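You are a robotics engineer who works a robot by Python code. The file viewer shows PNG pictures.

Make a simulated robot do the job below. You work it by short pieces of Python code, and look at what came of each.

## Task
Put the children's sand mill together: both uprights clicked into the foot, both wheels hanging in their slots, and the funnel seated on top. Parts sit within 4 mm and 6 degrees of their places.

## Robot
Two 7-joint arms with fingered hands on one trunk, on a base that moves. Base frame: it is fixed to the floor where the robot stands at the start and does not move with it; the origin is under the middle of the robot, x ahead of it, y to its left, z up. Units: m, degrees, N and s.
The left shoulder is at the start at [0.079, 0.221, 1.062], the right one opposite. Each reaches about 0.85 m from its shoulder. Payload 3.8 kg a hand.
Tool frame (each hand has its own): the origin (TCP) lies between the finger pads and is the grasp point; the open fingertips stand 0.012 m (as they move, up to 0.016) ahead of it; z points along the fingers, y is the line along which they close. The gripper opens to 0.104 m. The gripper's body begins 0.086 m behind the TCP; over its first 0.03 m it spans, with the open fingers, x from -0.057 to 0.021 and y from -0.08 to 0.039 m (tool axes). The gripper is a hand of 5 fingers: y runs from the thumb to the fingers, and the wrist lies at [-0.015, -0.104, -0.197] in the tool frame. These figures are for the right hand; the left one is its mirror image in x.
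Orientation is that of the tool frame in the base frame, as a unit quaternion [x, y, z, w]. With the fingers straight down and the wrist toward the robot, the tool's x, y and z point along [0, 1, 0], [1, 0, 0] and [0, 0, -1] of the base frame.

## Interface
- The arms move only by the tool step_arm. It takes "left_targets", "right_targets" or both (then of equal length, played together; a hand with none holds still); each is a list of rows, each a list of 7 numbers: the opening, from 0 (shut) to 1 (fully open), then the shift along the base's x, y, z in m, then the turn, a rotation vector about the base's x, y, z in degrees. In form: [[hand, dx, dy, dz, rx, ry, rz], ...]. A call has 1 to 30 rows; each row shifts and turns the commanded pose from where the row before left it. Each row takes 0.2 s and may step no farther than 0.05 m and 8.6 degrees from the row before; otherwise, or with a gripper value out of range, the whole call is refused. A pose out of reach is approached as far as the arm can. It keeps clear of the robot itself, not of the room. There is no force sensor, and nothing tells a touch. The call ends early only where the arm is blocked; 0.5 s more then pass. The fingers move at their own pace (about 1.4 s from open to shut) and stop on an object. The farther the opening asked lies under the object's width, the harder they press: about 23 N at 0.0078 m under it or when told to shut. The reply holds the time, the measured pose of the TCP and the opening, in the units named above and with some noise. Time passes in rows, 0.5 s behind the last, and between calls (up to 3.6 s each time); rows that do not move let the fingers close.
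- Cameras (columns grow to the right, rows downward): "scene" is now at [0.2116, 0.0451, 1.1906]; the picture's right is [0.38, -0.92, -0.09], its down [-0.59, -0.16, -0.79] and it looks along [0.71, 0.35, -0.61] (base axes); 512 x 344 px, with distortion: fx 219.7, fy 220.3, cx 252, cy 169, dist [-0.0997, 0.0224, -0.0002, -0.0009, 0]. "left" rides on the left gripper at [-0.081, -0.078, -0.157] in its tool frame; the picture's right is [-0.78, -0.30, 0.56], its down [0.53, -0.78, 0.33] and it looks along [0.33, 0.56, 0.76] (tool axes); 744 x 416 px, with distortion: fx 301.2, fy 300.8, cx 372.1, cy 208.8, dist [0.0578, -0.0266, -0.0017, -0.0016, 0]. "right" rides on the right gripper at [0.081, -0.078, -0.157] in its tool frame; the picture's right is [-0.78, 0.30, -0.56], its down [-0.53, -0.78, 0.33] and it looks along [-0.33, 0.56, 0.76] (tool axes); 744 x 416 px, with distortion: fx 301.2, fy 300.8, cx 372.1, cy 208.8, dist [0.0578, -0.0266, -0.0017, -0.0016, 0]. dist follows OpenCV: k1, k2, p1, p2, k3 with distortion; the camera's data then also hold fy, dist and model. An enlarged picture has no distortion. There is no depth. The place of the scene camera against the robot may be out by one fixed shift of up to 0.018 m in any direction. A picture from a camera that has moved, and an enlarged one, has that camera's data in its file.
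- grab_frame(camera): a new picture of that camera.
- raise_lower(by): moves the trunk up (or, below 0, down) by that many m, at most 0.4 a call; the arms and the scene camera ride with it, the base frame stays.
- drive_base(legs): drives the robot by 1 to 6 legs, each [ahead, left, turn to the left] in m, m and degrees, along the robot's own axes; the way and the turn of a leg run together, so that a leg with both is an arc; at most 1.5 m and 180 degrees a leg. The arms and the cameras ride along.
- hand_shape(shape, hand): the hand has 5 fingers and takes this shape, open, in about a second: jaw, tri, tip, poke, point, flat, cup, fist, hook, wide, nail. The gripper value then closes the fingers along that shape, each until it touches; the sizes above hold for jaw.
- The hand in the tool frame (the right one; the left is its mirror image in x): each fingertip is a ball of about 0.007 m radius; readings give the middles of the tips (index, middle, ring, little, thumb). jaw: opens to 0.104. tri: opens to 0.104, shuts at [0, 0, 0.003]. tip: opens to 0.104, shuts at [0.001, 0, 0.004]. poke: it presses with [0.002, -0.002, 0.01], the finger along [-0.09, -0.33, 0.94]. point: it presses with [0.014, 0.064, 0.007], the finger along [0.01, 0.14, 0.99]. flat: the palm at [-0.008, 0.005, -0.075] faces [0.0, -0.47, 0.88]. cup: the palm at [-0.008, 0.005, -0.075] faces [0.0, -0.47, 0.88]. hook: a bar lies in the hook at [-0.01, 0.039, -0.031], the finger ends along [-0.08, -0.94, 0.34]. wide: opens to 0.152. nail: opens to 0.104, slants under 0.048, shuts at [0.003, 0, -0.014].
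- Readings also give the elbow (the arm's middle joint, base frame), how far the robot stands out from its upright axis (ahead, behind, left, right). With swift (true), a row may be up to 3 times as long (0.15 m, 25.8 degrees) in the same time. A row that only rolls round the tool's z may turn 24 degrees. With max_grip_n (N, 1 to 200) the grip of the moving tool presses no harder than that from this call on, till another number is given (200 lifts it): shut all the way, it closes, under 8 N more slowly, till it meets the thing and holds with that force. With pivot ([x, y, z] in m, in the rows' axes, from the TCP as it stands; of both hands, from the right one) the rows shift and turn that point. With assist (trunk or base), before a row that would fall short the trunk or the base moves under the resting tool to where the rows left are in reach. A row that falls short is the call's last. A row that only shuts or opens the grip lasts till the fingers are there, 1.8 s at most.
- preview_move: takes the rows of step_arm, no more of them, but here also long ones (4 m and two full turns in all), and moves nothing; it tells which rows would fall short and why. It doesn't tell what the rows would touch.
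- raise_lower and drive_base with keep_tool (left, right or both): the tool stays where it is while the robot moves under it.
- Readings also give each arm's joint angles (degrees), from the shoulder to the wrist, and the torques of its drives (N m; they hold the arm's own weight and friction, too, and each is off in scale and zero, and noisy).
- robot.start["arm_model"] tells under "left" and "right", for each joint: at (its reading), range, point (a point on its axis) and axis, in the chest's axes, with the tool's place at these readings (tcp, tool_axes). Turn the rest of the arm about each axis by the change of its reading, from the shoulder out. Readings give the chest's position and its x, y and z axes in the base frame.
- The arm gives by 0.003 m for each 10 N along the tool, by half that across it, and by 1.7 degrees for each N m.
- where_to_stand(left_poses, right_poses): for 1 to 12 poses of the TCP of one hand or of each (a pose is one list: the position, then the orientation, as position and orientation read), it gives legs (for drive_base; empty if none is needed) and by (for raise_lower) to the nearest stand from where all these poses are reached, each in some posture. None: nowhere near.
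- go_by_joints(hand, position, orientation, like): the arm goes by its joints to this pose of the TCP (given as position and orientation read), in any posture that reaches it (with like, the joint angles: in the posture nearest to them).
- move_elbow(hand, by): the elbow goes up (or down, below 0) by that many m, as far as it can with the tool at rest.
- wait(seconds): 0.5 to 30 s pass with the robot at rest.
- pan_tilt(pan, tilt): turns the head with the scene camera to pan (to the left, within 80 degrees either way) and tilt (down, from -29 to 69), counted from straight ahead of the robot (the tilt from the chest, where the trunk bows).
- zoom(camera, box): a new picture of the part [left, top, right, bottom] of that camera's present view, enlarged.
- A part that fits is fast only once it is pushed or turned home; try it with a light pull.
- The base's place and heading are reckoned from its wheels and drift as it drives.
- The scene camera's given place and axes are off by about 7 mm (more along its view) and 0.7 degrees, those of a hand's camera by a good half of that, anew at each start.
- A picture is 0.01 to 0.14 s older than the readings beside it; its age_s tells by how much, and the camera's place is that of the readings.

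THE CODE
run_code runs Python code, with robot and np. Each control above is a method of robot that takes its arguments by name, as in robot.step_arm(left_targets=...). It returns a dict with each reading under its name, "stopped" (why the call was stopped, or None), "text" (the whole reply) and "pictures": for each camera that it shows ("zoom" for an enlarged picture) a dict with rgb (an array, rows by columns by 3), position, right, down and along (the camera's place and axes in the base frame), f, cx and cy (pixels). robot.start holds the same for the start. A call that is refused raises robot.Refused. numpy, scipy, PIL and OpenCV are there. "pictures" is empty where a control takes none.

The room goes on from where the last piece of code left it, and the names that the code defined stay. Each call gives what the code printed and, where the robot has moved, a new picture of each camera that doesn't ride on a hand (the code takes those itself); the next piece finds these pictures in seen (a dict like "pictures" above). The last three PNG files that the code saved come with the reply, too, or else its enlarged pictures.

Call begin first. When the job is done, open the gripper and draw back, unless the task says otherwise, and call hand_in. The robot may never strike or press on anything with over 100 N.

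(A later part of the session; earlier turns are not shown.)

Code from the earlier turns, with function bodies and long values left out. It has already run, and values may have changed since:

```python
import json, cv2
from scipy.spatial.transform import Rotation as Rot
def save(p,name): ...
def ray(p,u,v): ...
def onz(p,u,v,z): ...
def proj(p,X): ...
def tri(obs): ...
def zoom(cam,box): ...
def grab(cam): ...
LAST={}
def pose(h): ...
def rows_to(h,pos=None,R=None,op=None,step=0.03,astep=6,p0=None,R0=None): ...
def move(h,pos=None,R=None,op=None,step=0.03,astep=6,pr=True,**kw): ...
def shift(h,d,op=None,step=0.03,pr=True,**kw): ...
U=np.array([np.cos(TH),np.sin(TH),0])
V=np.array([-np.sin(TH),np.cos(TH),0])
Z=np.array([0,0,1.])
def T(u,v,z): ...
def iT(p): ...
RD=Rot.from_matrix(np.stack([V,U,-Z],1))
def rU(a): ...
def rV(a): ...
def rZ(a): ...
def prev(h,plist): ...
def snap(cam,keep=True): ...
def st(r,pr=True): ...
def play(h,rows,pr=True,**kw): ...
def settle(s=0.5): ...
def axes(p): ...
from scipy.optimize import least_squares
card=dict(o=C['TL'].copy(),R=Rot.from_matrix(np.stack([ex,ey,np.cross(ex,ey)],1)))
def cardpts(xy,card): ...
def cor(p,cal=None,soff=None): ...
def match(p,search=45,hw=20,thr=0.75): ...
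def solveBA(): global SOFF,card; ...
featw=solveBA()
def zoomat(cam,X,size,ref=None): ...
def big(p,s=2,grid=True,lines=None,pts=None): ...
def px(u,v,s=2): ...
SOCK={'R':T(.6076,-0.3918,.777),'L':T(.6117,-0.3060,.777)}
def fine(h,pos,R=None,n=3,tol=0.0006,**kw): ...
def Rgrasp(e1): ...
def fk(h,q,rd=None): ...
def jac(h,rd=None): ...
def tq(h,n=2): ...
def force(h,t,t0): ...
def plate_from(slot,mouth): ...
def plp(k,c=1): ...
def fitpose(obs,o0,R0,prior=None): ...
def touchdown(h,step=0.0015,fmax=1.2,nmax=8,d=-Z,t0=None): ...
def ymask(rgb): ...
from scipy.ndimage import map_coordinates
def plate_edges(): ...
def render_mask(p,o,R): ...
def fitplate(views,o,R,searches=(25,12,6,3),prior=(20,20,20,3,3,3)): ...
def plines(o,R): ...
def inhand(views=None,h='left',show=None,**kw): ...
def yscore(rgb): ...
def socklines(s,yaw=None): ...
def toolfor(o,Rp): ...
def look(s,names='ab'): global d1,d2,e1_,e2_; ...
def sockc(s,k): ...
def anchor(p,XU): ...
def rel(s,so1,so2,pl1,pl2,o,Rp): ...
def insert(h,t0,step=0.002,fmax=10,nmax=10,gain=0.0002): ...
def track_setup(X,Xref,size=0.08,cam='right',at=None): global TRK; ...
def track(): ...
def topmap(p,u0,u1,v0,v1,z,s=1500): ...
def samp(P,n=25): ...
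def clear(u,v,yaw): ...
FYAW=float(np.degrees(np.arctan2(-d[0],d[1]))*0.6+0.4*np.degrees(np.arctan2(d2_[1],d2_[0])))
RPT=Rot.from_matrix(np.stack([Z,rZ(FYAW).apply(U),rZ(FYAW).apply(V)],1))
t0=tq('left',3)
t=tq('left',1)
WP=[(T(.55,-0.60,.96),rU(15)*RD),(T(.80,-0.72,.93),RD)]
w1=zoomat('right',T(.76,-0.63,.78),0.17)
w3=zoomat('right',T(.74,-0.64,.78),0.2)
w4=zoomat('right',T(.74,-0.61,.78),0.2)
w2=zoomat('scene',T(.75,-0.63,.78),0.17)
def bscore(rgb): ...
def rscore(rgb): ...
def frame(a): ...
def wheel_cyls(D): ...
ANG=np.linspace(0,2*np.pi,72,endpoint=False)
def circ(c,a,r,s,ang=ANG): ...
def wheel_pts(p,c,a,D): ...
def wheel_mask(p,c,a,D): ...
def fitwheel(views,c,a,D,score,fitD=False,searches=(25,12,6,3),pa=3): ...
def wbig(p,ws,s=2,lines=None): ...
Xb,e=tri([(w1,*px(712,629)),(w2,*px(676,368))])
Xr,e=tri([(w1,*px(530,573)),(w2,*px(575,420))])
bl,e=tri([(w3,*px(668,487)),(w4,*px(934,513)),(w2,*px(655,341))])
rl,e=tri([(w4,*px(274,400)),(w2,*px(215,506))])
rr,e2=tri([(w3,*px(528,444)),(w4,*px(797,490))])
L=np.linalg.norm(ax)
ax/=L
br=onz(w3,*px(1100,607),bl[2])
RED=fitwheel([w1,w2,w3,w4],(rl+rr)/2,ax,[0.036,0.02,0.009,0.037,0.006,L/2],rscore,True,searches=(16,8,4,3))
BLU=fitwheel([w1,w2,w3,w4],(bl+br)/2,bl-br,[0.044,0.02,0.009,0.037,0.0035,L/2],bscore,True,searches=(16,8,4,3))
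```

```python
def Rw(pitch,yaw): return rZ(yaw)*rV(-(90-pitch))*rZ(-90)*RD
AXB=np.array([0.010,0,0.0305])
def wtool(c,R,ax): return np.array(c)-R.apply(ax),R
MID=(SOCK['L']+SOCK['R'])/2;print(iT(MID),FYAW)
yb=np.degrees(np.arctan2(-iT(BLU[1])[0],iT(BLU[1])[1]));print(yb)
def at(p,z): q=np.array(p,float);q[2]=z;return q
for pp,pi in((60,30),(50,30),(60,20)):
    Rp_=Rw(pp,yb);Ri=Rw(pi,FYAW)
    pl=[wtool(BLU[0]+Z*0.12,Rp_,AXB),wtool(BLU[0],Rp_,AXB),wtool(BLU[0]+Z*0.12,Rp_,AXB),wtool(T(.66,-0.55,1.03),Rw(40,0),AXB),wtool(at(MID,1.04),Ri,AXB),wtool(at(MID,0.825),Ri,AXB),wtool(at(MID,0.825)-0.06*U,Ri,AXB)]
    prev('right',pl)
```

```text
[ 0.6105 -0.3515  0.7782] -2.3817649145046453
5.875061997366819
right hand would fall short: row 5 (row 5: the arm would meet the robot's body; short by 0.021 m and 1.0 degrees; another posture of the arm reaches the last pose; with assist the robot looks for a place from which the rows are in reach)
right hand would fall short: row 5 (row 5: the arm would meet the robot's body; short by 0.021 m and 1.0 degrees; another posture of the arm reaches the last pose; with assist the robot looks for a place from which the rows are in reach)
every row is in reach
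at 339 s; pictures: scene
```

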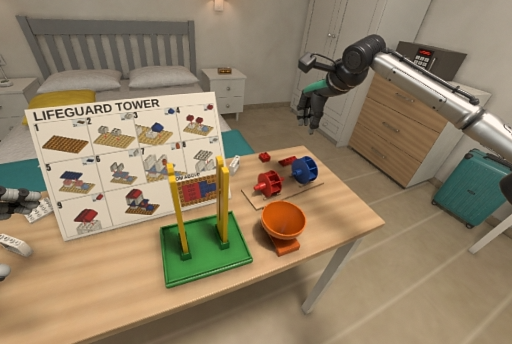

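```python
r=st(robot.raise_lower(by=0.10));print(iT(LAST['chest position']),LAST['chest axes'])
for pp,pi in((60,30),(60,20)):
    Rp_=Rw(pp,yb);Ri=Rw(pi,FYAW)
    pl=[wtool(BLU[0]+Z*0.12,Rp_,AXB),wtool(BLU[0],Rp_,AXB),wtool(BLU[0]+Z*0.12,Rp_,AXB),wtool(T(.66,-0.55,1.03),Rw(40,0),AXB),wtool(at(MID,1.04),Ri,AXB),wtool(at(MID,0.825),Ri,AXB),wtool(at(MID,0.825)-0.06*U,Ri,AXB)]
    prev('right',pl)
```

```text
left uvz [ 0.58   -0.1009  1.0578] rot/RD [-50.    0.1  -0.4] w 0.0963 q [26.2, 57.4, -8.9, 123.9, 78.2, -58.6, 54.5]
  right uvz [ 0.7211 -0.6617  1.0583] rot/RD [  0.4   0.3 -10.3] w 0.0323 q [75.4, 56.1, -43.9, 78.0, 57.6, -80.2, 21.5]
[ 0.1017 -0.2453  1.1788] [[0.7888, 0.604, -0.1135], [-0.608, 0.794, 0.0001], [0.0902, 0.0689, 0.9935]]
every row is in reach
every row is in reach
at 344 s; pictures: scene
```

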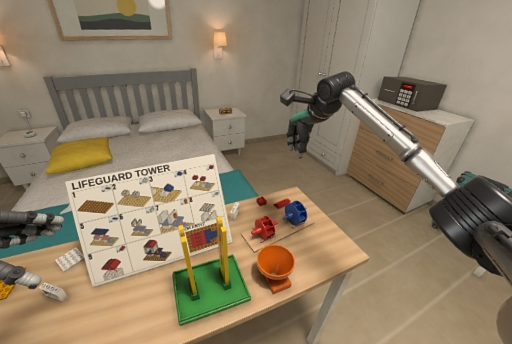

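```python
st(robot.pan_tilt(pan=-22,tilt=35),False)
Rp_=Rw(62,yb);pg,_=wtool(BLU[0],Rp_,AXB)
move('right',pg+Z*0.12,Rp_,op=0.58)
move('right',pg-Rp_.apply([0,0,0.035]),Rp_,step=0.02);settle()
v1=zoomat('right',BLU[0]+Z*0.015,0.16);v2=zoomat('scene',BLU[0]+Z*0.02,0.16)
B2=fitwheel([v1,v2],*BLU[:3],bscore,searches=(12,6,3));print(iT(B2[0]),iT(B2[1]),B2[3])
save(wbig(v1,[B2[:3]]),'a.png');save(wbig(v2,[B2[:3]]),'b.png')
```

```text
right uvz [ 0.7112 -0.7157  0.9322] rot/RD [ 22.8 -20.5 -82.1] w 0.0585 q [50.7, 57.3, -39.9, 88.4, 24.1, -82.4, 112.4]
  right uvz [ 0.6968 -0.7151  0.8409] rot/RD [ 22.7 -20.6 -82.1] w 0.0585 q [42.5, 56.6, -43.2, 85.9, 19.5, -73.5, 120.1]
[ 0.736  -0.711   0.7873] [-0.102   0.9948 -0.0037] {'n': [128, 75], 'med': 0.61}
at 355 s; pictures: scene, a.png, b.png
```

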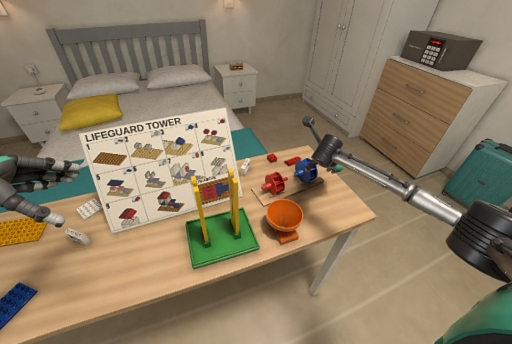

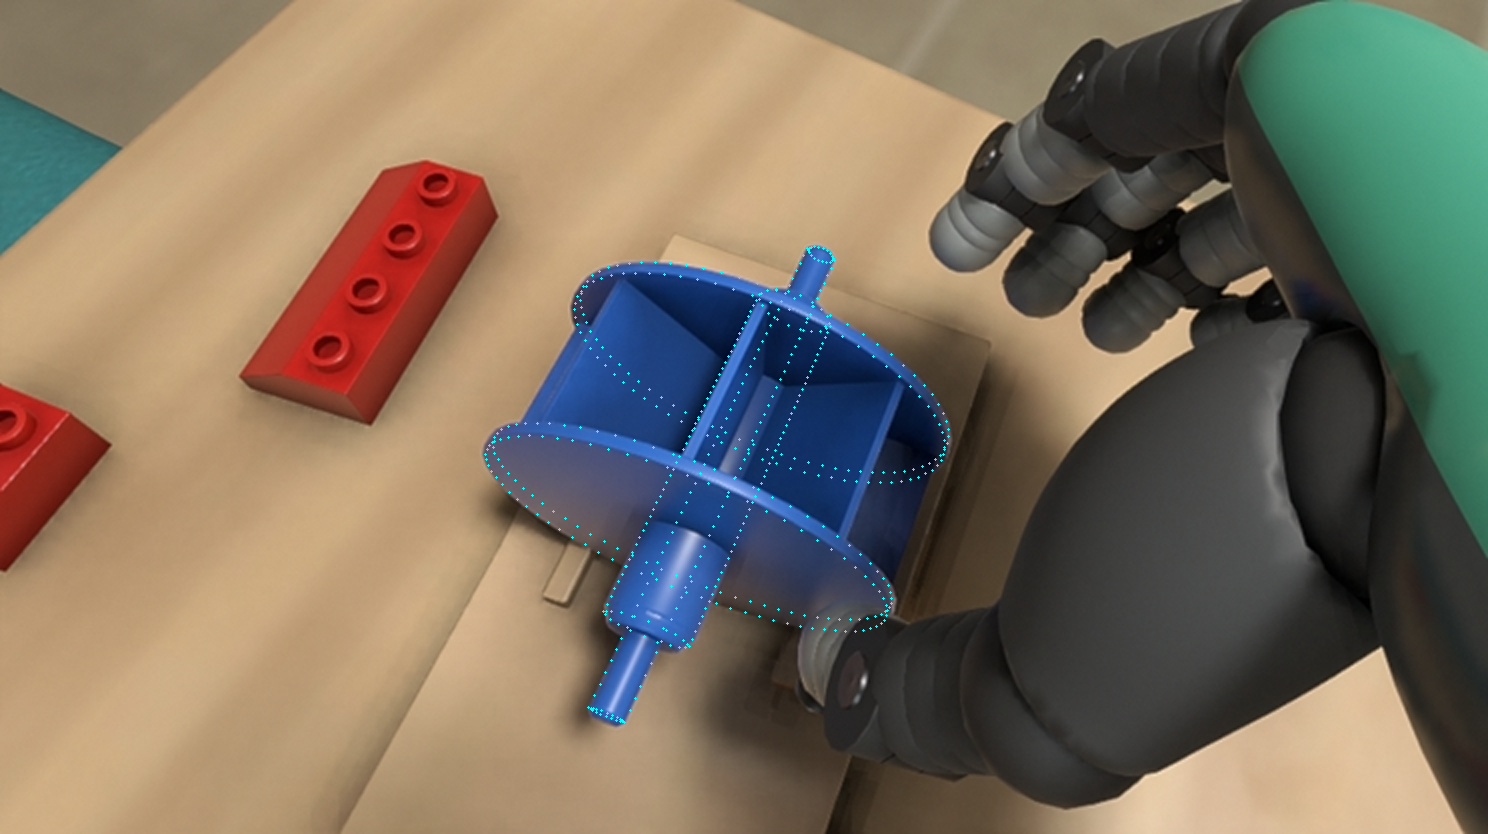

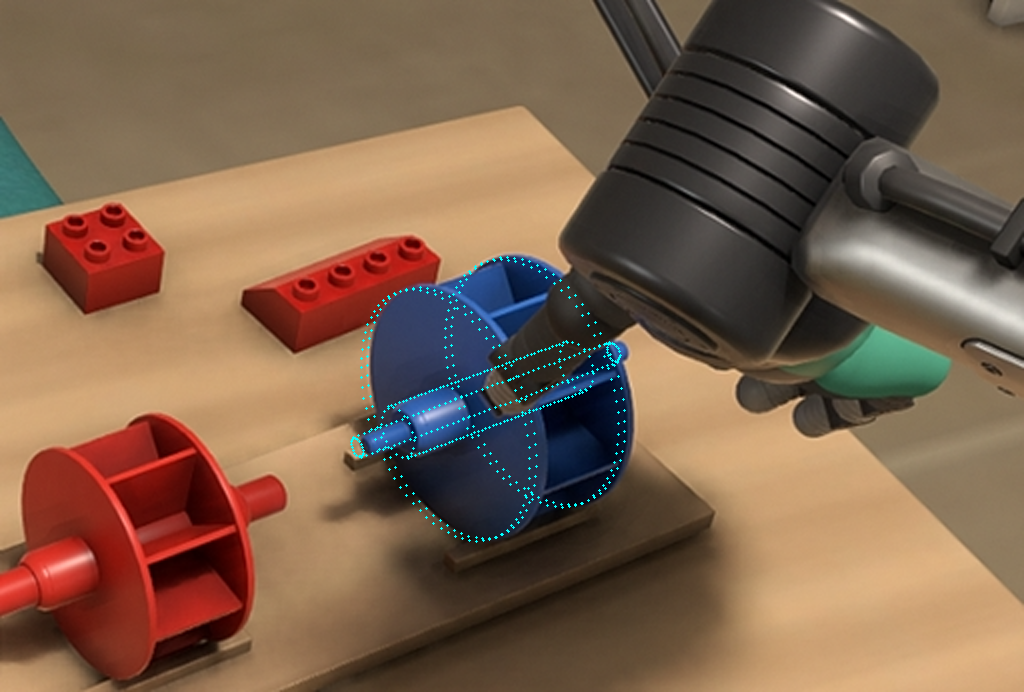

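```python
cb=(B2[0]+BLU[0])/2;pg,_=wtool(cb,Rp_,AXB)
move('right',pg,Rp_,step=0.01);fine('right',pg,Rp_,n=1,tol=0.0015);t0=tq('right')
shift('right',[0,0,0],op=0.42,pr=False)
shift('right',[0,0,0],op=0.0,pr=False,max_grip_n=12);t=tq('right',1)
print(LAST['right_gripper_width'],force('right',t,t0).round(1),np.round(np.array(LAST['right_fingertips'])*1000,1).tolist())
WH=dict(c=AXB.copy(),a=np.array([0,-1.,0]),D=BLU[2],score=bscore)
def winhand(views=None,show=None,searches=(12,6,3)):
    p,R=pose('right')
    if views is None: views=[zoomat('right',p+R.apply(WH['c']*0.7),0.14)]
    c,a,D,info=fitwheel(views,p+R.apply(WH['c']),R.apply(WH['a']),WH['D'],WH['score'],searches=searches)
    WH['c']=R.inv().apply(c-p);WH['a']=R.inv().apply(a)
    print('t',LAST['time_s'],'w',LAST['right_gripper_width'],'wheel in tool',(WH['c']*1000).round(1),'axis deg',np.degrees(WH['a'][[0,2]]).round(2),info)
    if show:
        for v,n in zip(views,show): save(wbig(v,[(c,a,D)]),n)
    return c,a
winhand()
shift('right',[0,0,0.02],step=0.005);settle()
winhand();settle(3);winhand(show=['a.png'])
```

```text
right uvz [ 0.7136 -0.7163  0.81  ] rot/RD [ 22.7 -20.6 -82.6] w 0.0585 q [44.0, 51.0, -44.5, 77.4, 16.3, -69.9, 119.7]
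  fine right [ 0.7121 -0.7136  0.8129] err mm [-0.3  0.5  2.5] [ 0.02 -0.05  0.09] w 0.0585
0.031 [ 0.7 -0.1 -0.3] [[6.2, 23.7, 3.2], [-11.0, 23.9, 4.1], [-28.1, 19.1, 1.7], [-41.9, 21.2, -11.9], [0.2, -22.8, 2.9]]
t 365.6 w 0.031 wheel in tool [ 9.5 -1.2 32.4] axis deg [ 0.81 -1.04] {'n': [114], 'med': 0.38}
  right uvz [ 0.7115 -0.7139  0.8316] rot/RD [ 22.8 -20.5 -82.2] w 0.0306 q [44.3, 52.6, -43.3, 80.6, 17.7, -72.2, 118.4]
t 369.5 w 0.0307 wheel in tool [ 9.9 -1.6 31.5] axis deg [-0.06 -0.72] {'n': [112], 'med': 0.39}
t 374.1 w 0.032 wheel in tool [10.2 -1.3 31.8] axis deg [ 1.07 -0.79] {'n': [114], 'med': 0.44}
at 375 s; pictures: scene, a.png
```

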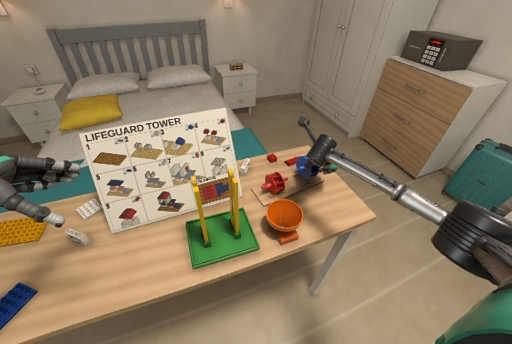

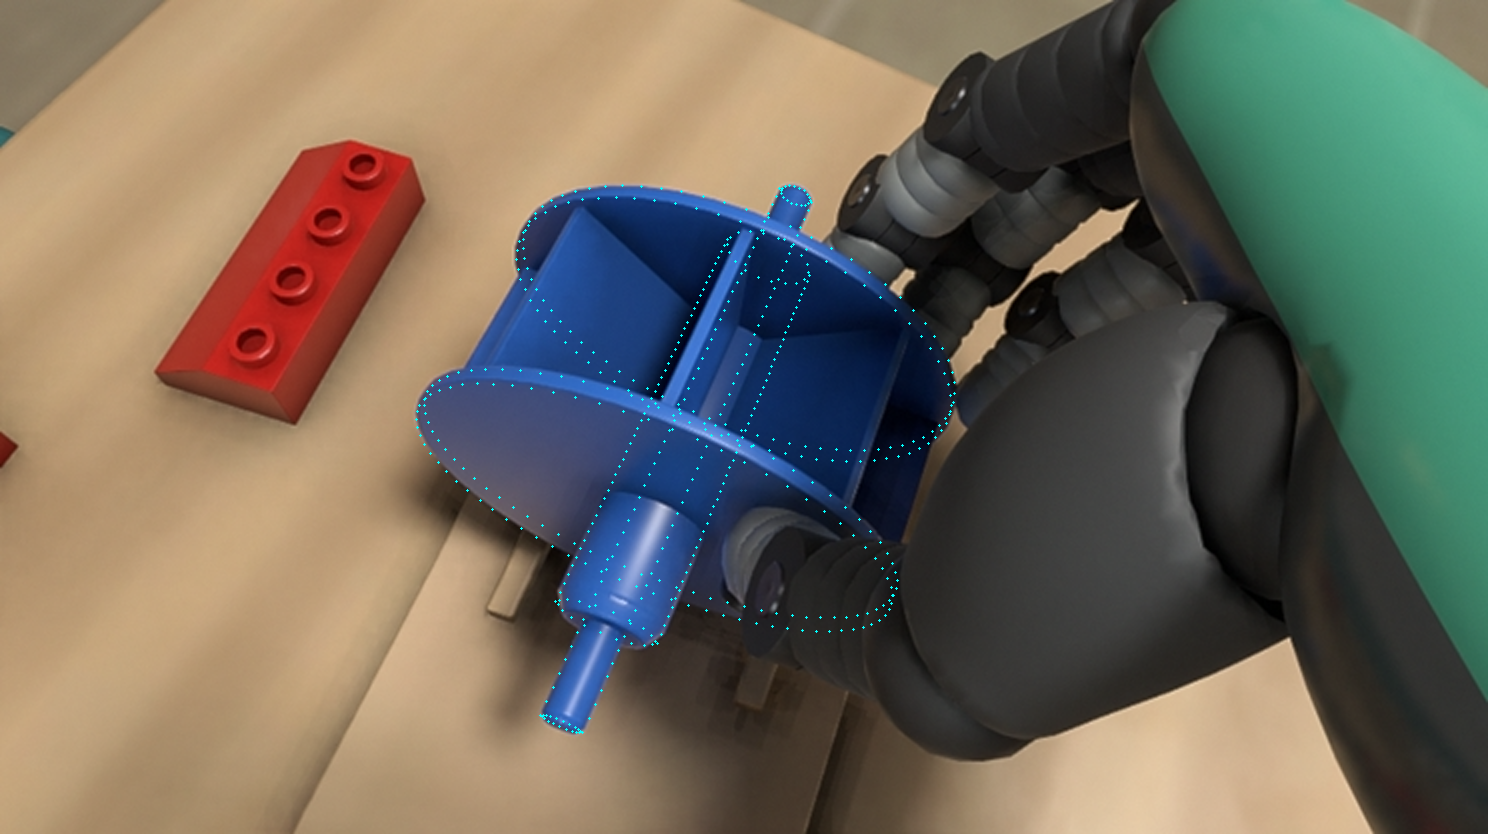

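```python
move('right',*wtool(T(.72,-0.66,.93),Rw(50,3),WH['c']),step=0.025)
LV=(T(.58,-0.13,.92),rU(-55)*RD)
if prev('left',[LV]): move('left',*LV,op=0.2)
st(robot.pan_tilt(pan=-10,tilt=38),False);settle()
def cardfix(cam):
    p=snap(cam,False);m=match(p,search=20,thr=0.7)
    if m is None: print(cam,'no card');return None
    q=cor(p);X=cardpts(featw[m[0]],card)
    def res(x):
        r=dict(q);r['position']=q['position']+x[:3];Rr=Rot.from_rotvec(x[3:])
        for k in('right','down','along'):r[k]=Rr.apply(q[k])
        return np.r_[((proj(r,X)-m[1])/0.3).ravel(),x[:3]/0.001,x[3:]/np.radians(0.12)]
    s=least_squares(res,np.zeros(6),x_scale=0.001,loss='soft_l1');print(cam,len(X),'fix mm',(iT(s.x[:3])*1000).round(1),'deg',np.degrees(iT(s.x[3:])).round(2));return s.x
def app(q,x):
    if x is None: return q
    r=dict(q);r['position']=q['position']+x[:3];Rr=Rot.from_rotvec(x[3:])
    for k in('right','down','along'):r[k]=Rr.apply(q[k])
    return r
fs_,fl_=cardfix('scene'),cardfix('left')
m1=app(zoomat('scene',at(MID,0.88),0.22),fs_);m2=app(zoomat('left',at(MID,0.88),0.26),fl_)
UPS={}
for k in'LR':
    o,Rp,info=fitplate([m1,m2],SOCK[k]-Z*0.024,RPT,searches=(10,5,3),prior=(20,20,20,30,30,30));UPS[k]=(o,Rp)
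    print(k,iT(o),iT(o+Rp.apply([0.2225,0,0])),iT((Rp*RPT.inv()).as_rotvec(degrees=True)),info)
LN=plines(*UPS['L'])+plines(*UPS['R'])
save(big(m1,lines=LN),'a.png');save(big(m2,lines=LN),'b.png')
```

```text
right uvz [ 0.6884 -0.6631  0.9501] rot/RD [ 31.5 -30.  -83.1] w 0.0309 q [43.5, 60.6, -39.0, 104.9, 17.2, -85.7, 130.9]
  !! pos err [-0.0026 -0.0024  0.0023]
every row is in reach
  left uvz [ 0.5784 -0.1312  0.9173] rot/RD [-55.1   0.4   0.4] w 0.0237 q [10.8, 48.8, -16.1, 117.6, 70.8, -41.3, 43.4]
  !! pos err [-0.0005 -0.0019 -0.0027]
scene 150 fix mm [ 0.2 -0.  -0.3] deg [-0.    0.03 -0.01]
left 131 fix mm [-0.  -0.4 -1.3] deg [ 0.05  0.01 -0.03]
L [ 0.6138 -0.3098  0.754 ] [ 0.6139 -0.3094  0.9765] [-0.1092  0.0155 -0.2645] {'n': [208, 304], 'med': 0.26, 'bias': array([-0.59, -1.47])}
R [ 0.6096 -0.3955  0.7538] [ 0.61   -0.3952  0.9763] [-0.0629  0.0963  0.5262] {'n': [140, 284], 'med': 0.23, 'bias': array([-1.11, -1.2 ])}
at 382 s; pictures: scene, a.png, b.png
```

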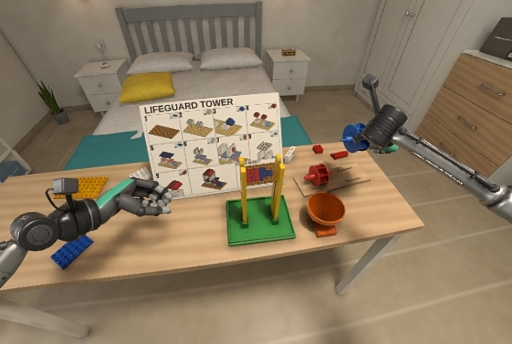

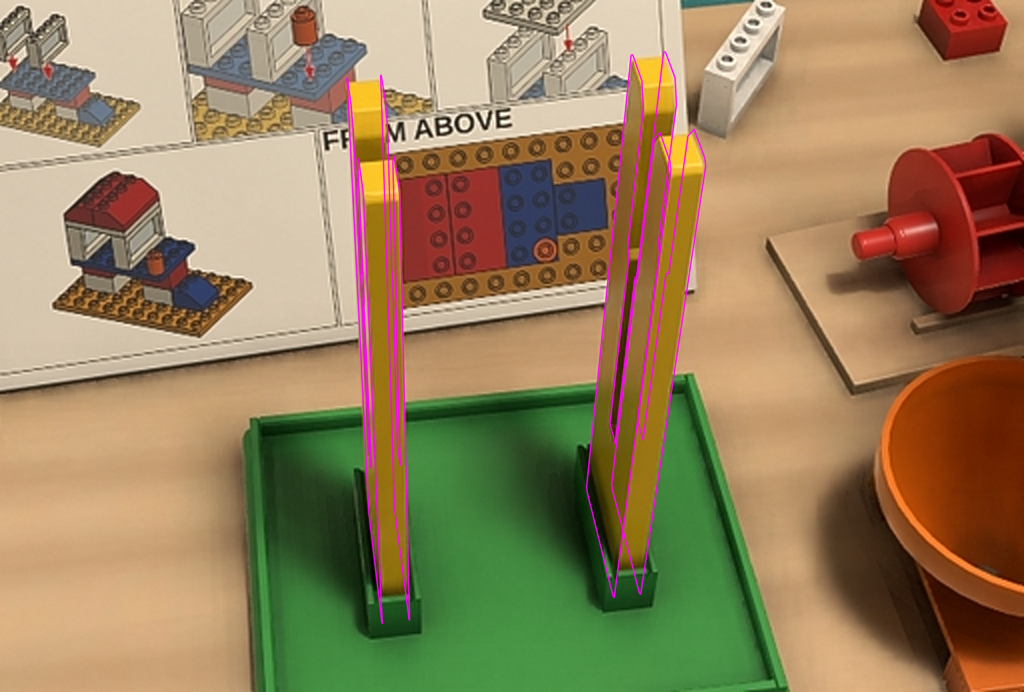

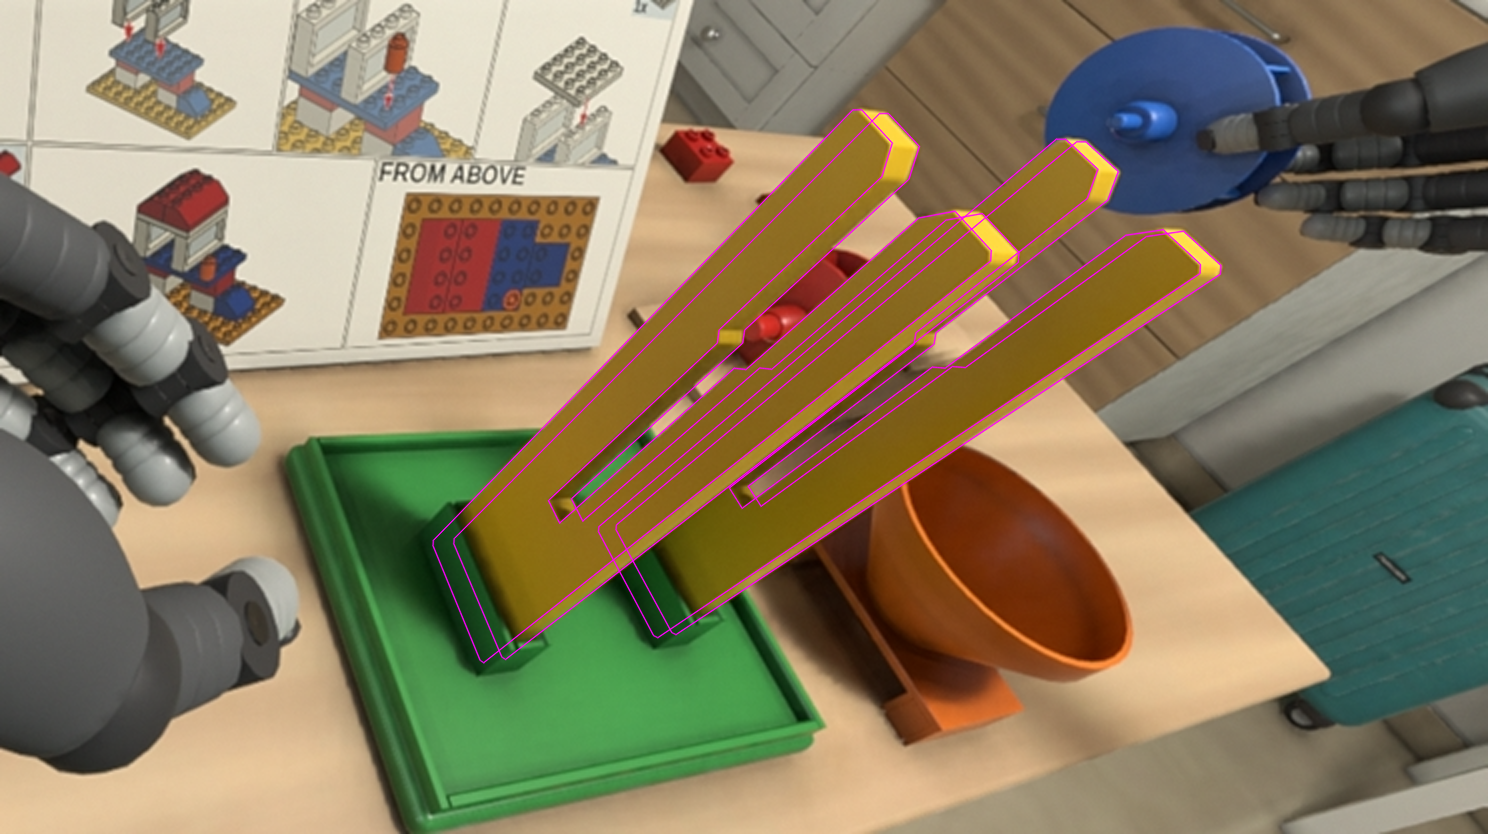

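```python
MID=at((UPS['L'][0]+UPS['R'][0])/2,0.754);FYAW=-2.7;AV=rZ(FYAW).apply(V);AU=rZ(FYAW).apply(U)
Ri=Rw(28,FYAW)
move('right',*wtool(T(.66,-0.55,1.04),Rw(38,0),WH['c']),step=0.025)
move('right',*wtool(at(MID,1.045),Ri,WH['c']),step=0.025)
def wlook(z,show=('a.png','b.png','c.png'),usescene=True):
    global x1,x2,x3
    settle();fr,fl=cardfix('right'),cardfix('left')
    x1=app(zoomat('right',at(MID,z-0.015),0.15),fr);x2=app(zoomat('left',at(MID,z-0.015),0.15),fl);x3=zoomat('scene',at(MID,z-0.015),0.15)
    c,a=winhand([x1,x2]+([x3] if usescene else []))
    d=c-MID;print('wheel vs slots: along u %.1f  along v %.1f  z %.4f; pin ends du %s dz %s'%(d@AU*1000,d@AV*1000,c[2],np.round([(d+s*a*0.043)@AU*1000 for s in(1,-1)],1),np.round([s*a[2]*43 for s in(1,-1)],1)))
    for v,n in zip((x1,x2,x3),show): save(wbig(v,[(c,a,WH['D'])],lines=LN),n)
    return c,a
c,a=wlook(1.03)
```

```text
right uvz [ 0.6283 -0.55    1.0519] rot/RD [ 40.9 -40.4 -83.4] w 0.0306 q [48.1, 54.5, -39.4, 128.4, 8.3, -110.7, 141.4]
  right uvz [ 0.5821 -0.354   1.0532] rot/RD [ 47.3 -49.9 -82.8] w 0.0305 q [28.3, -0.9, -44.3, 122.5, -61.3, -113.5, 118.9]
  !! pos err [0.0036 0.0008 0.0023]
right 51 fix mm [-1.4 -1.9 -0.5] deg [-0.05  0.03 -0.04]
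left 131 fix mm [ 0.  -0.3 -1.3] deg [ 0.05  0.01 -0.03]
t 388.2 w 0.0305 wheel in tool [ 9.5 -0.2 29.2] axis deg [0.01 1.17] {'n': [119, 58, 69], 'med': 0.78}
wheel vs slots: along u 0.5  along v -2.9  z 1.0478; pin ends du [ 1.3 -0.4] dz [-0.6  0.6]
at 388 s; pictures: scene, a.png, b.png, c.png
```

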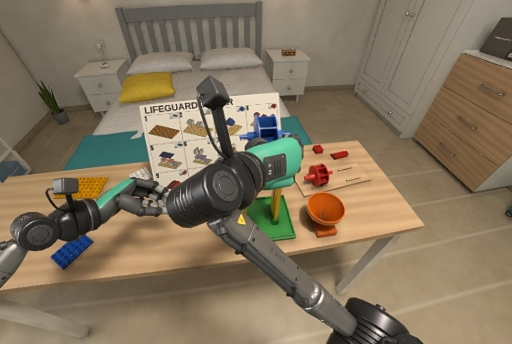

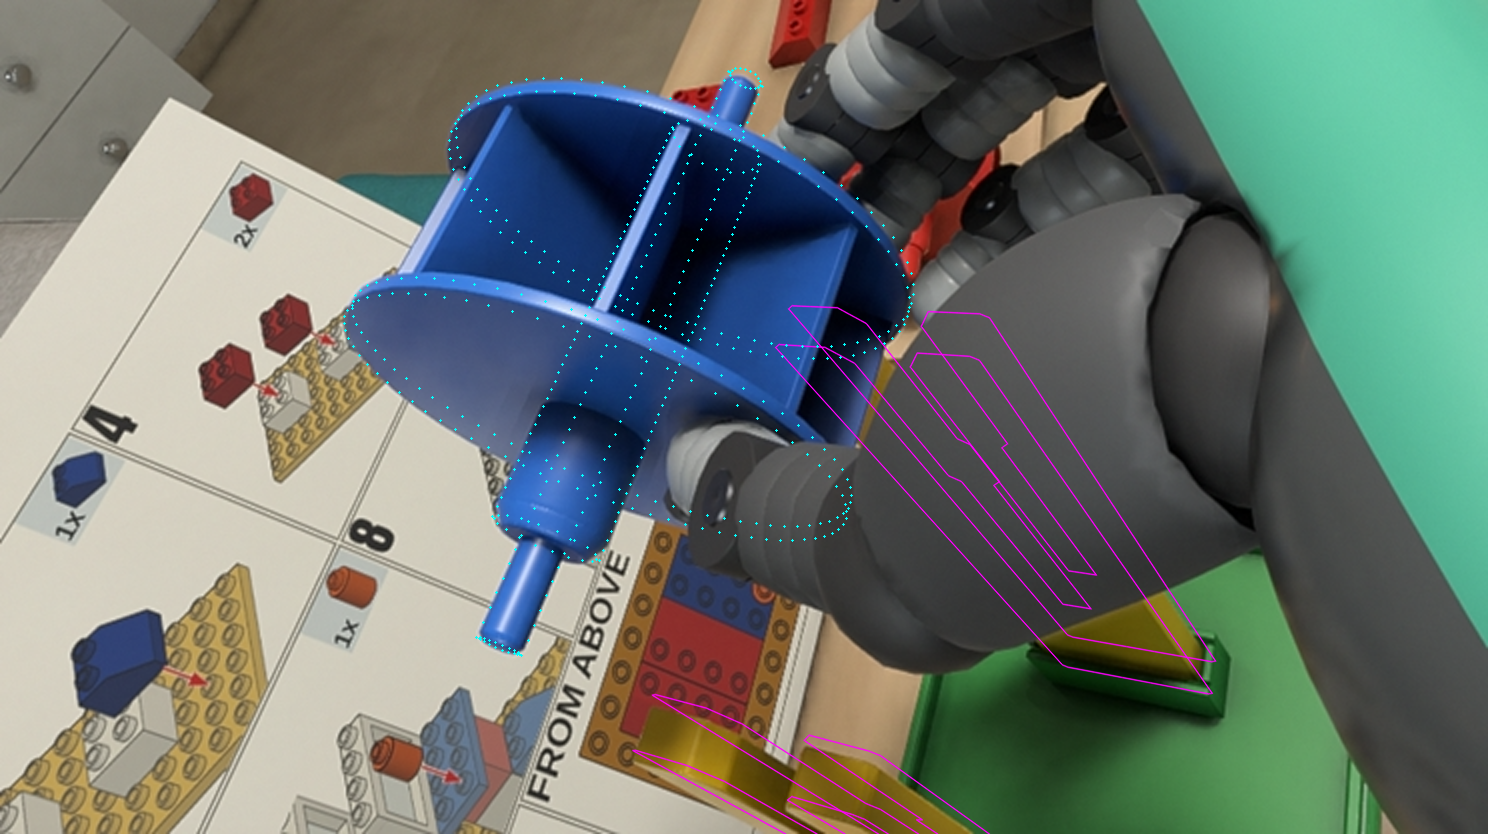

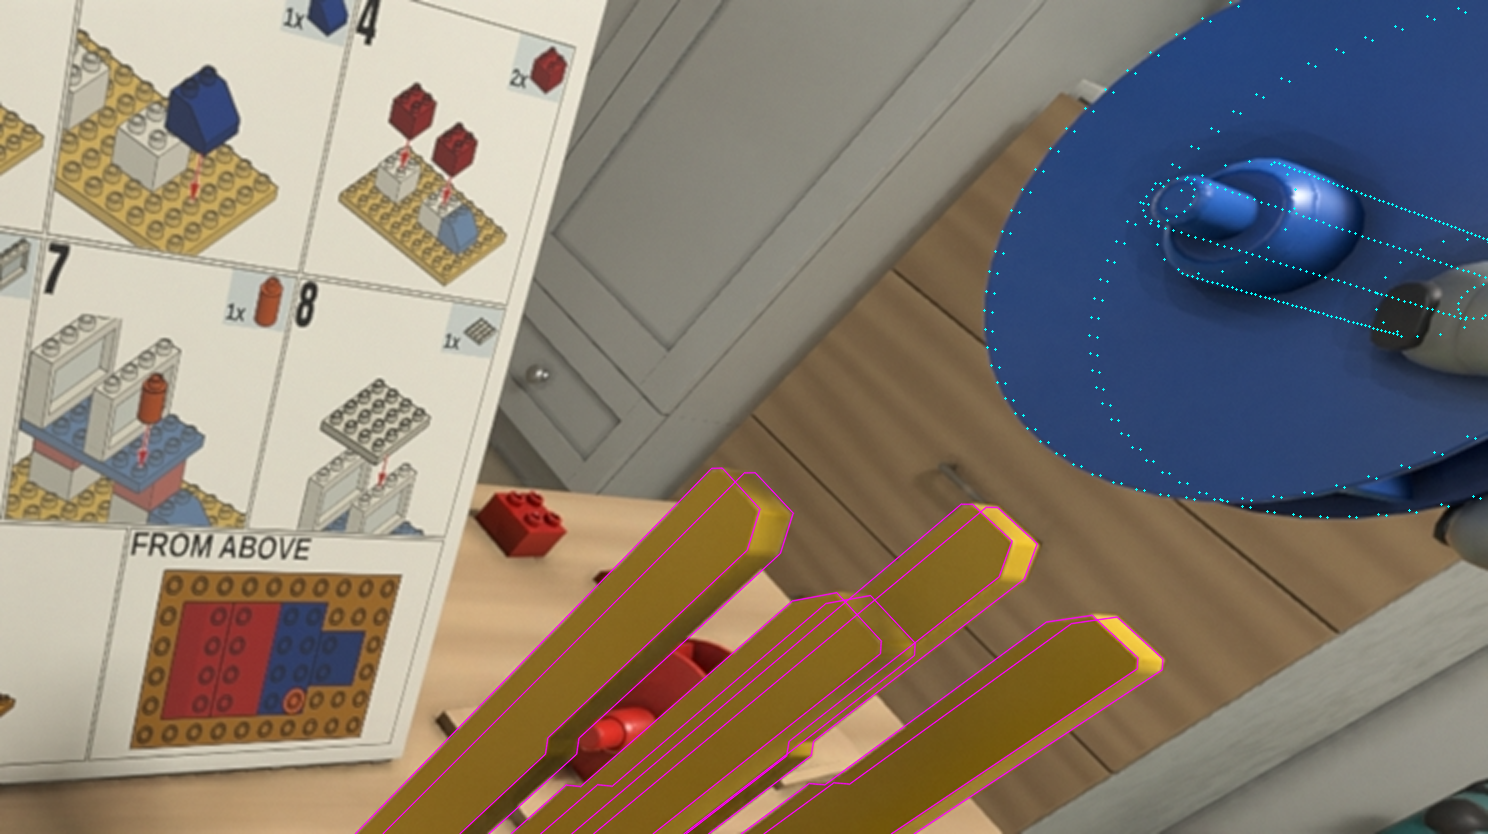

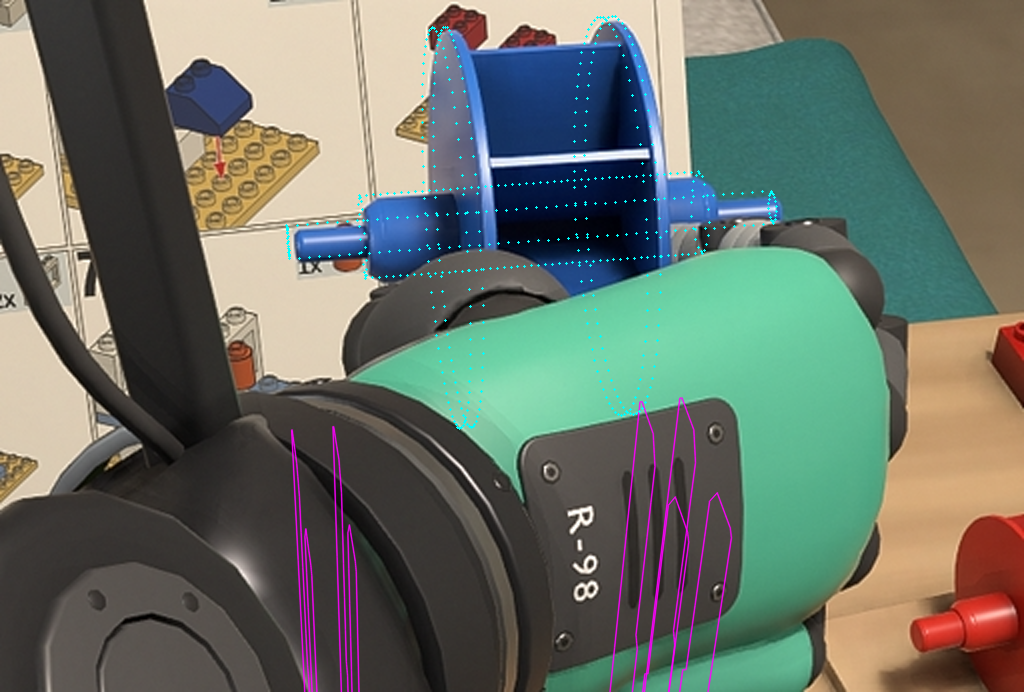

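```python
shift('right',AV*0.0025-AU*0.0005-Z*(c[2]-0.992),step=0.012)
def anchor_up(p,searches=(12,6,3),free=0.002):
    Y=yscore(p['rgb']);q=dict(p)
    for S in searches:
        m=render_mask(q,*UPS['L'])|render_mask(q,*UPS['R']);Hh,Ww=m.shape;XS=[];NS=[];TS=[]
        for k in'LR':
            o,R=UPS[k]
            for a,b in plate_edges():
                n=int(np.linalg.norm(b-a)/0.0015)
                if n<2: continue
                X=o+R.apply(a+(b-a)*((np.arange(n)+0.5)/n)[:,None]);uv=proj(q,X);d=uv[-1]-uv[0];d/=np.linalg.norm(d)+1e-9;nn=np.array([-d[1],d[0]])
                for x,w in zip(X,uv):
                    if x[2]<0.782 or not(4<w[0]<Ww-5 and 4<w[1]<Hh-5): continue
                    q1=np.round(w+2*nn).astype(int);q2=np.round(w-2*nn).astype(int);m1,m2=m[q1[1],q1[0]],m[q2[1],q2[0]]
                    if m1==m2: continue
                    no=nn if m2 else -nn;s=np.arange(-S,S+0.1,0.5);v=map_coordinates(Y,[w[1]+s*no[1],w[0]+s*no[0]],order=1,mode='nearest')
                    cc=np.nonzero((v[:-1]>=0.5)&(v[1:]<0.5))[0]
                    if len(cc)==0: continue
                    j=cc[np.argmin(np.abs(s[cc]))];XS.append(x);NS.append(no);TS.append(w+(s[j]+0.5*(v[j]-0.5)/(v[j]-v[j+1]))*no)
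        if len(XS)<20: print('no anchor');return p
        XS,NS,TS=map(np.array,(XS,NS,TS))
        def res(x):
            r=dict(p);r['position']=p['position']+x[:3];return np.r_[(((proj(r,XS)-TS)*NS).sum(1)+x[3])*0.5,x[:3]/free,(x[3]+1)*2]
        s=least_squares(res,np.r_[q['position']-p['position'],-1],x_scale=[.001]*3+[1],loss='cauchy',f_scale=max(1,S/4));q=dict(p);q['position']=p['position']+s.x[:3]
    print('anchor',p['cam'],len(XS),(iT(s.x[:3])*1000).round(1));return q
def wlook(z,show=('a.png','b.png','c.png'),usescene=True):
    global x1,x2,x3
    settle()
    x1=anchor_up(zoomat('right',at(MID,z-0.015),0.16));x2=anchor_up(zoomat('left',at(MID,z-0.015),0.15));x3=anchor_up(zoomat('scene',at(MID,z-0.015),0.15))
    c,a=winhand([x1,x2]+([x3] if usescene else []))
    d=c-MID;print('wheel vs slots: along u %.1f  along v %.1f  z %.4f; pin ends (L,R) du %s dz %s'%(d@AU*1000,d@AV*1000,c[2],np.round([(d+s*a*0.043)@AU*1000 for s in(1,-1)],1),np.round([s*a[2]*43 for s in(1,-1)],1)))
    for v,n in zip((x1,x2,x3),show): save(wbig(v,[(c,a,WH['D'])],lines=LN),n)
    return c,a
c,a=wlook(0.995)
```

```text
right uvz [ 0.5807 -0.3526  0.9945] rot/RD [ 47.3 -49.9 -82.8] w 0.0305 q [21.0, 2.2, -45.6, 119.9, -61.3, -108.4, 128.0]
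no anchor
anchor left 423 [ 0.1 -0.6 -1.6]
anchor scene 55 [-0.2  0.1 -0. ]
t 390.4 w 0.0305 wheel in tool [ 9.6 -0.8 28.8] axis deg [ 0.68 -2.23] {'n': [74, 88, 60], 'med': 0.87}
wheel vs slots: along u -2.2  along v -0.3  z 0.9911; pin ends (L,R) du [-3.3 -1. ] dz [ 1.1 -1.1]
at 390 s; pictures: scene, a.png, b.png, c.png
```

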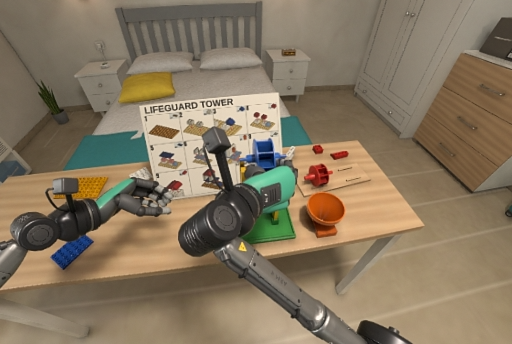

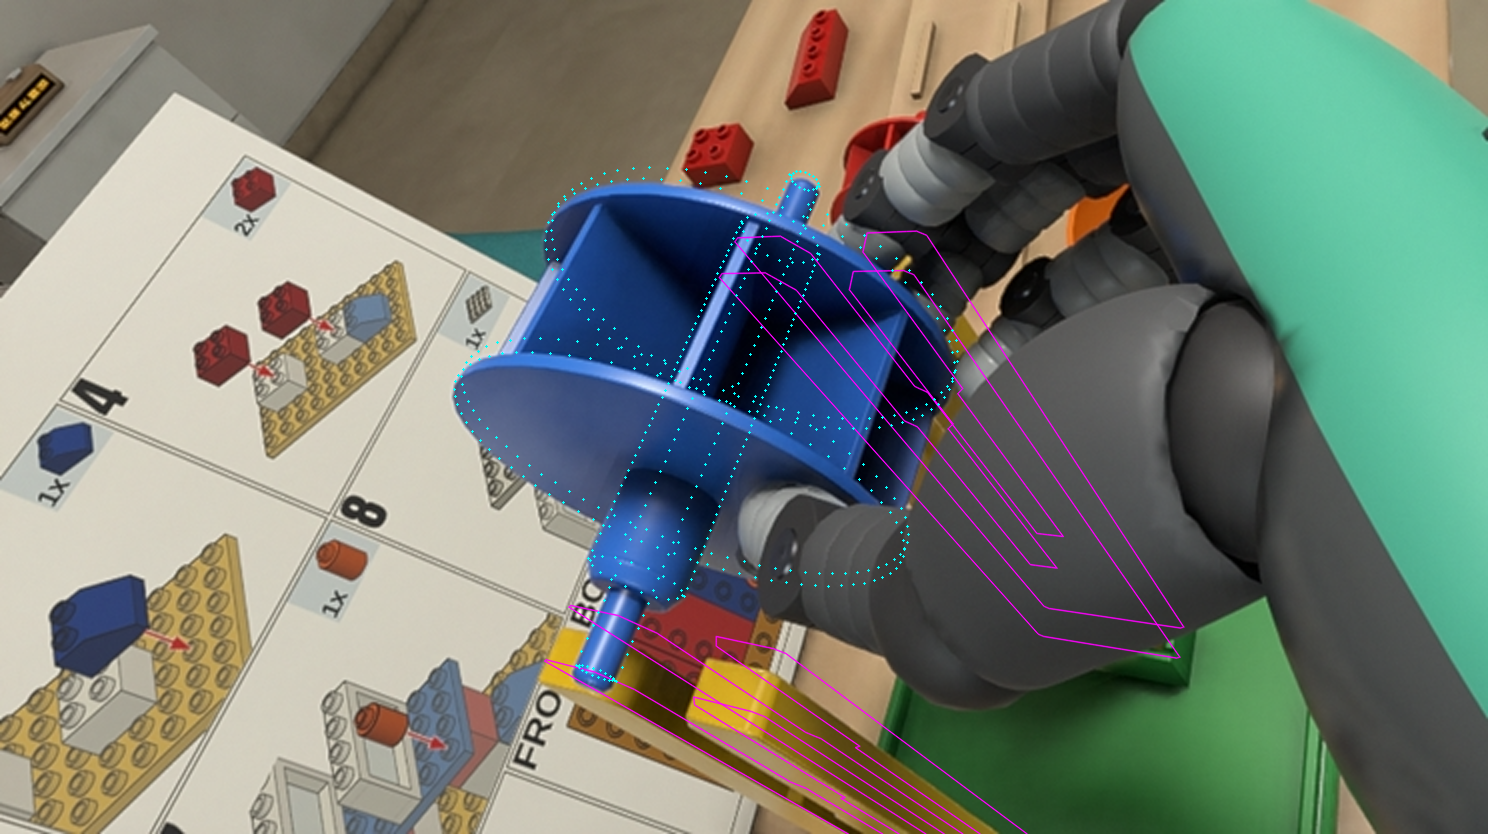

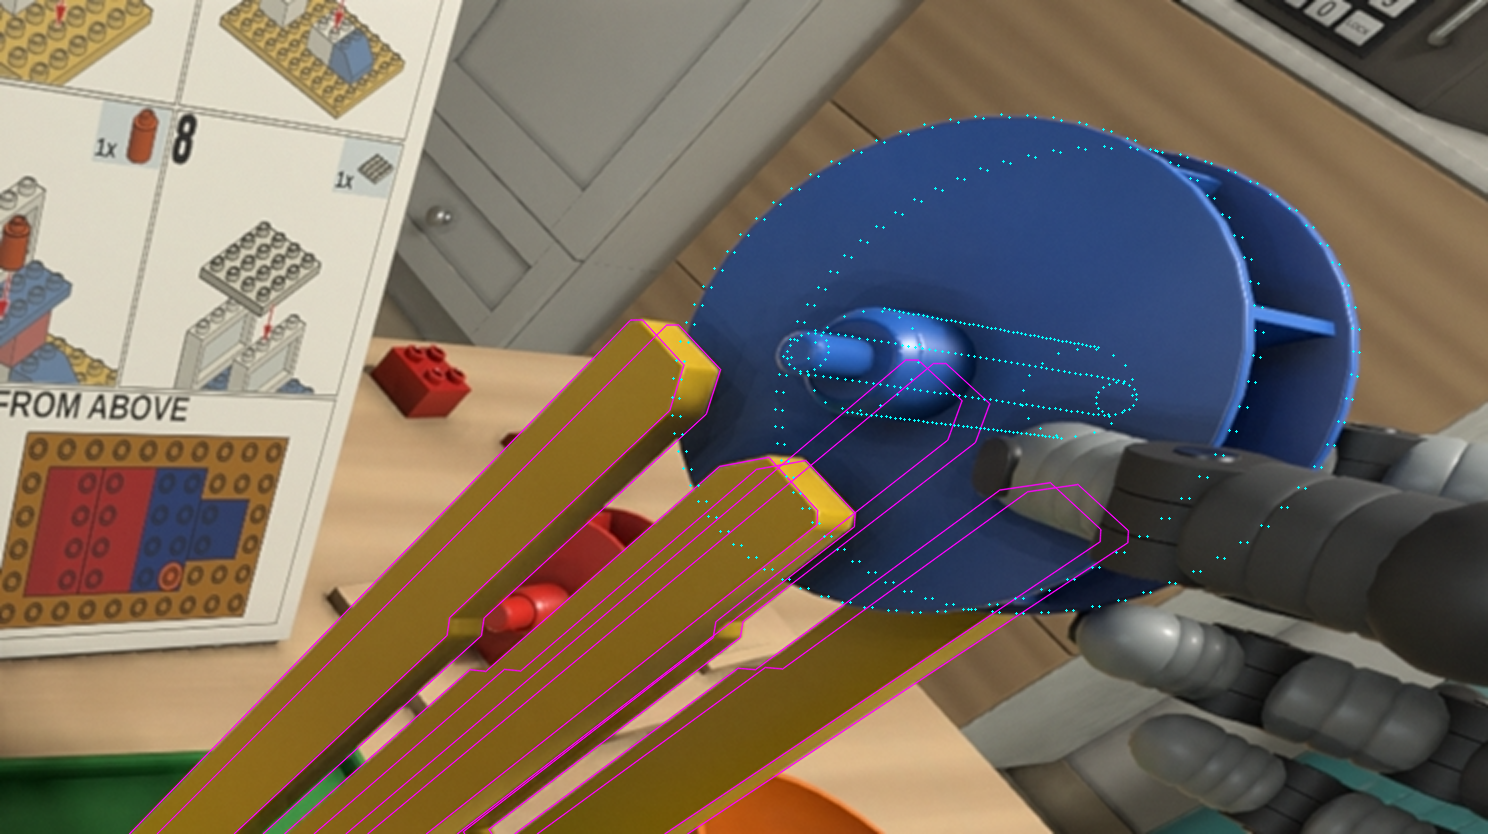

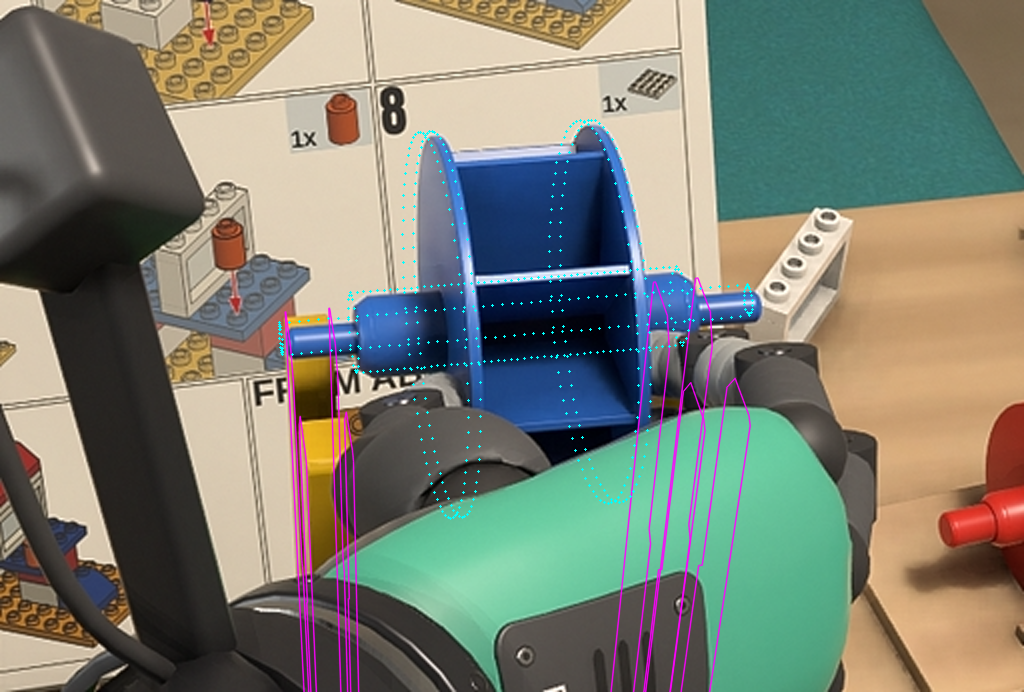

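```python
def wlook(z,show=('a.png','b.png','c.png')):
    global x1,x2,x3
    settle()
    x1=zoomat('right',at(MID,z-0.015),0.16);x2=anchor_up(zoomat('left',at(MID,z-0.01),0.15));x3=anchor_up(zoomat('scene',at(MID,z-0.01),0.15))
    c0,a=winhand([x1],searches=(20,10,5,3))
    c,a2,_,info=fitwheel([x2,x3],c0,a,WH['D'],WH['score'],searches=(20,10,5,3),pa=400)
    d=c-MID;print('wheel vs slots: along u %.1f  along v %.1f  z %.4f; pin ends (L,R) du %s dz %s'%(d@AU*1000,d@AV*1000,c[2],np.round([(d+s*a2*0.043)@AU*1000 for s in(1,-1)],1),np.round([s*a2[2]*43 for s in(1,-1)],1)),info,'right cam err',(iT(c-c0)*1000).round(1))
    x1['position']=x1['position']+c-c0
    for v,n in zip((x1,x2,x3),show): save(wbig(v,[(c,a2,WH['D'])],lines=LN),n)
    return c,a2
c,a=wlook(0.995)
d=c-MID
shift('right',-AU*(d@AU)-AV*(d@AV)-Z*0.004,step=0.01)
c,a=wlook(0.99)
```

```text
anchor left 409 [ 0.1 -0.7 -1.6]
anchor scene 41 [-0.4  0.2 -0.3]
t 390.9 w 0.0305 wheel in tool [ 8.9 -1.8 30.7] axis deg [0.33 0.35] {'n': [126], 'med': 0.5}
wheel vs slots: along u -1.1  along v -1.7  z 0.9909; pin ends (L,R) du [-1.1 -1.1] dz [-0.2  0.2] {'n': [85, 59], 'med': 0.56} right cam err [-0.8 -2.5  1.2]
  right uvz [ 0.58   -0.3504  0.9915] rot/RD [ 47.2 -50.  -82.6] w 0.0305 q [20.8, 2.0, -45.8, 119.2, -61.4, -108.1, 128.7]
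anchor left 415 [ 0.1 -0.7 -1.5]
anchor scene 53 [0.4 0.3 1.1]
t 392.0 w 0.0305 wheel in tool [10.5 -2.  32.3] axis deg [0.22 0.45] {'n': [128], 'med': 0.58}
wheel vs slots: along u -0.4  along v 0.1  z 0.9865; pin ends (L,R) du [-0.2 -0.7] dz [-0.  0.] {'n': [84, 112], 'med': 0.52} right cam err [-2.3 -2.3  0.7]
at 392 s; pictures: scene, a.png, b.png, c.png
```

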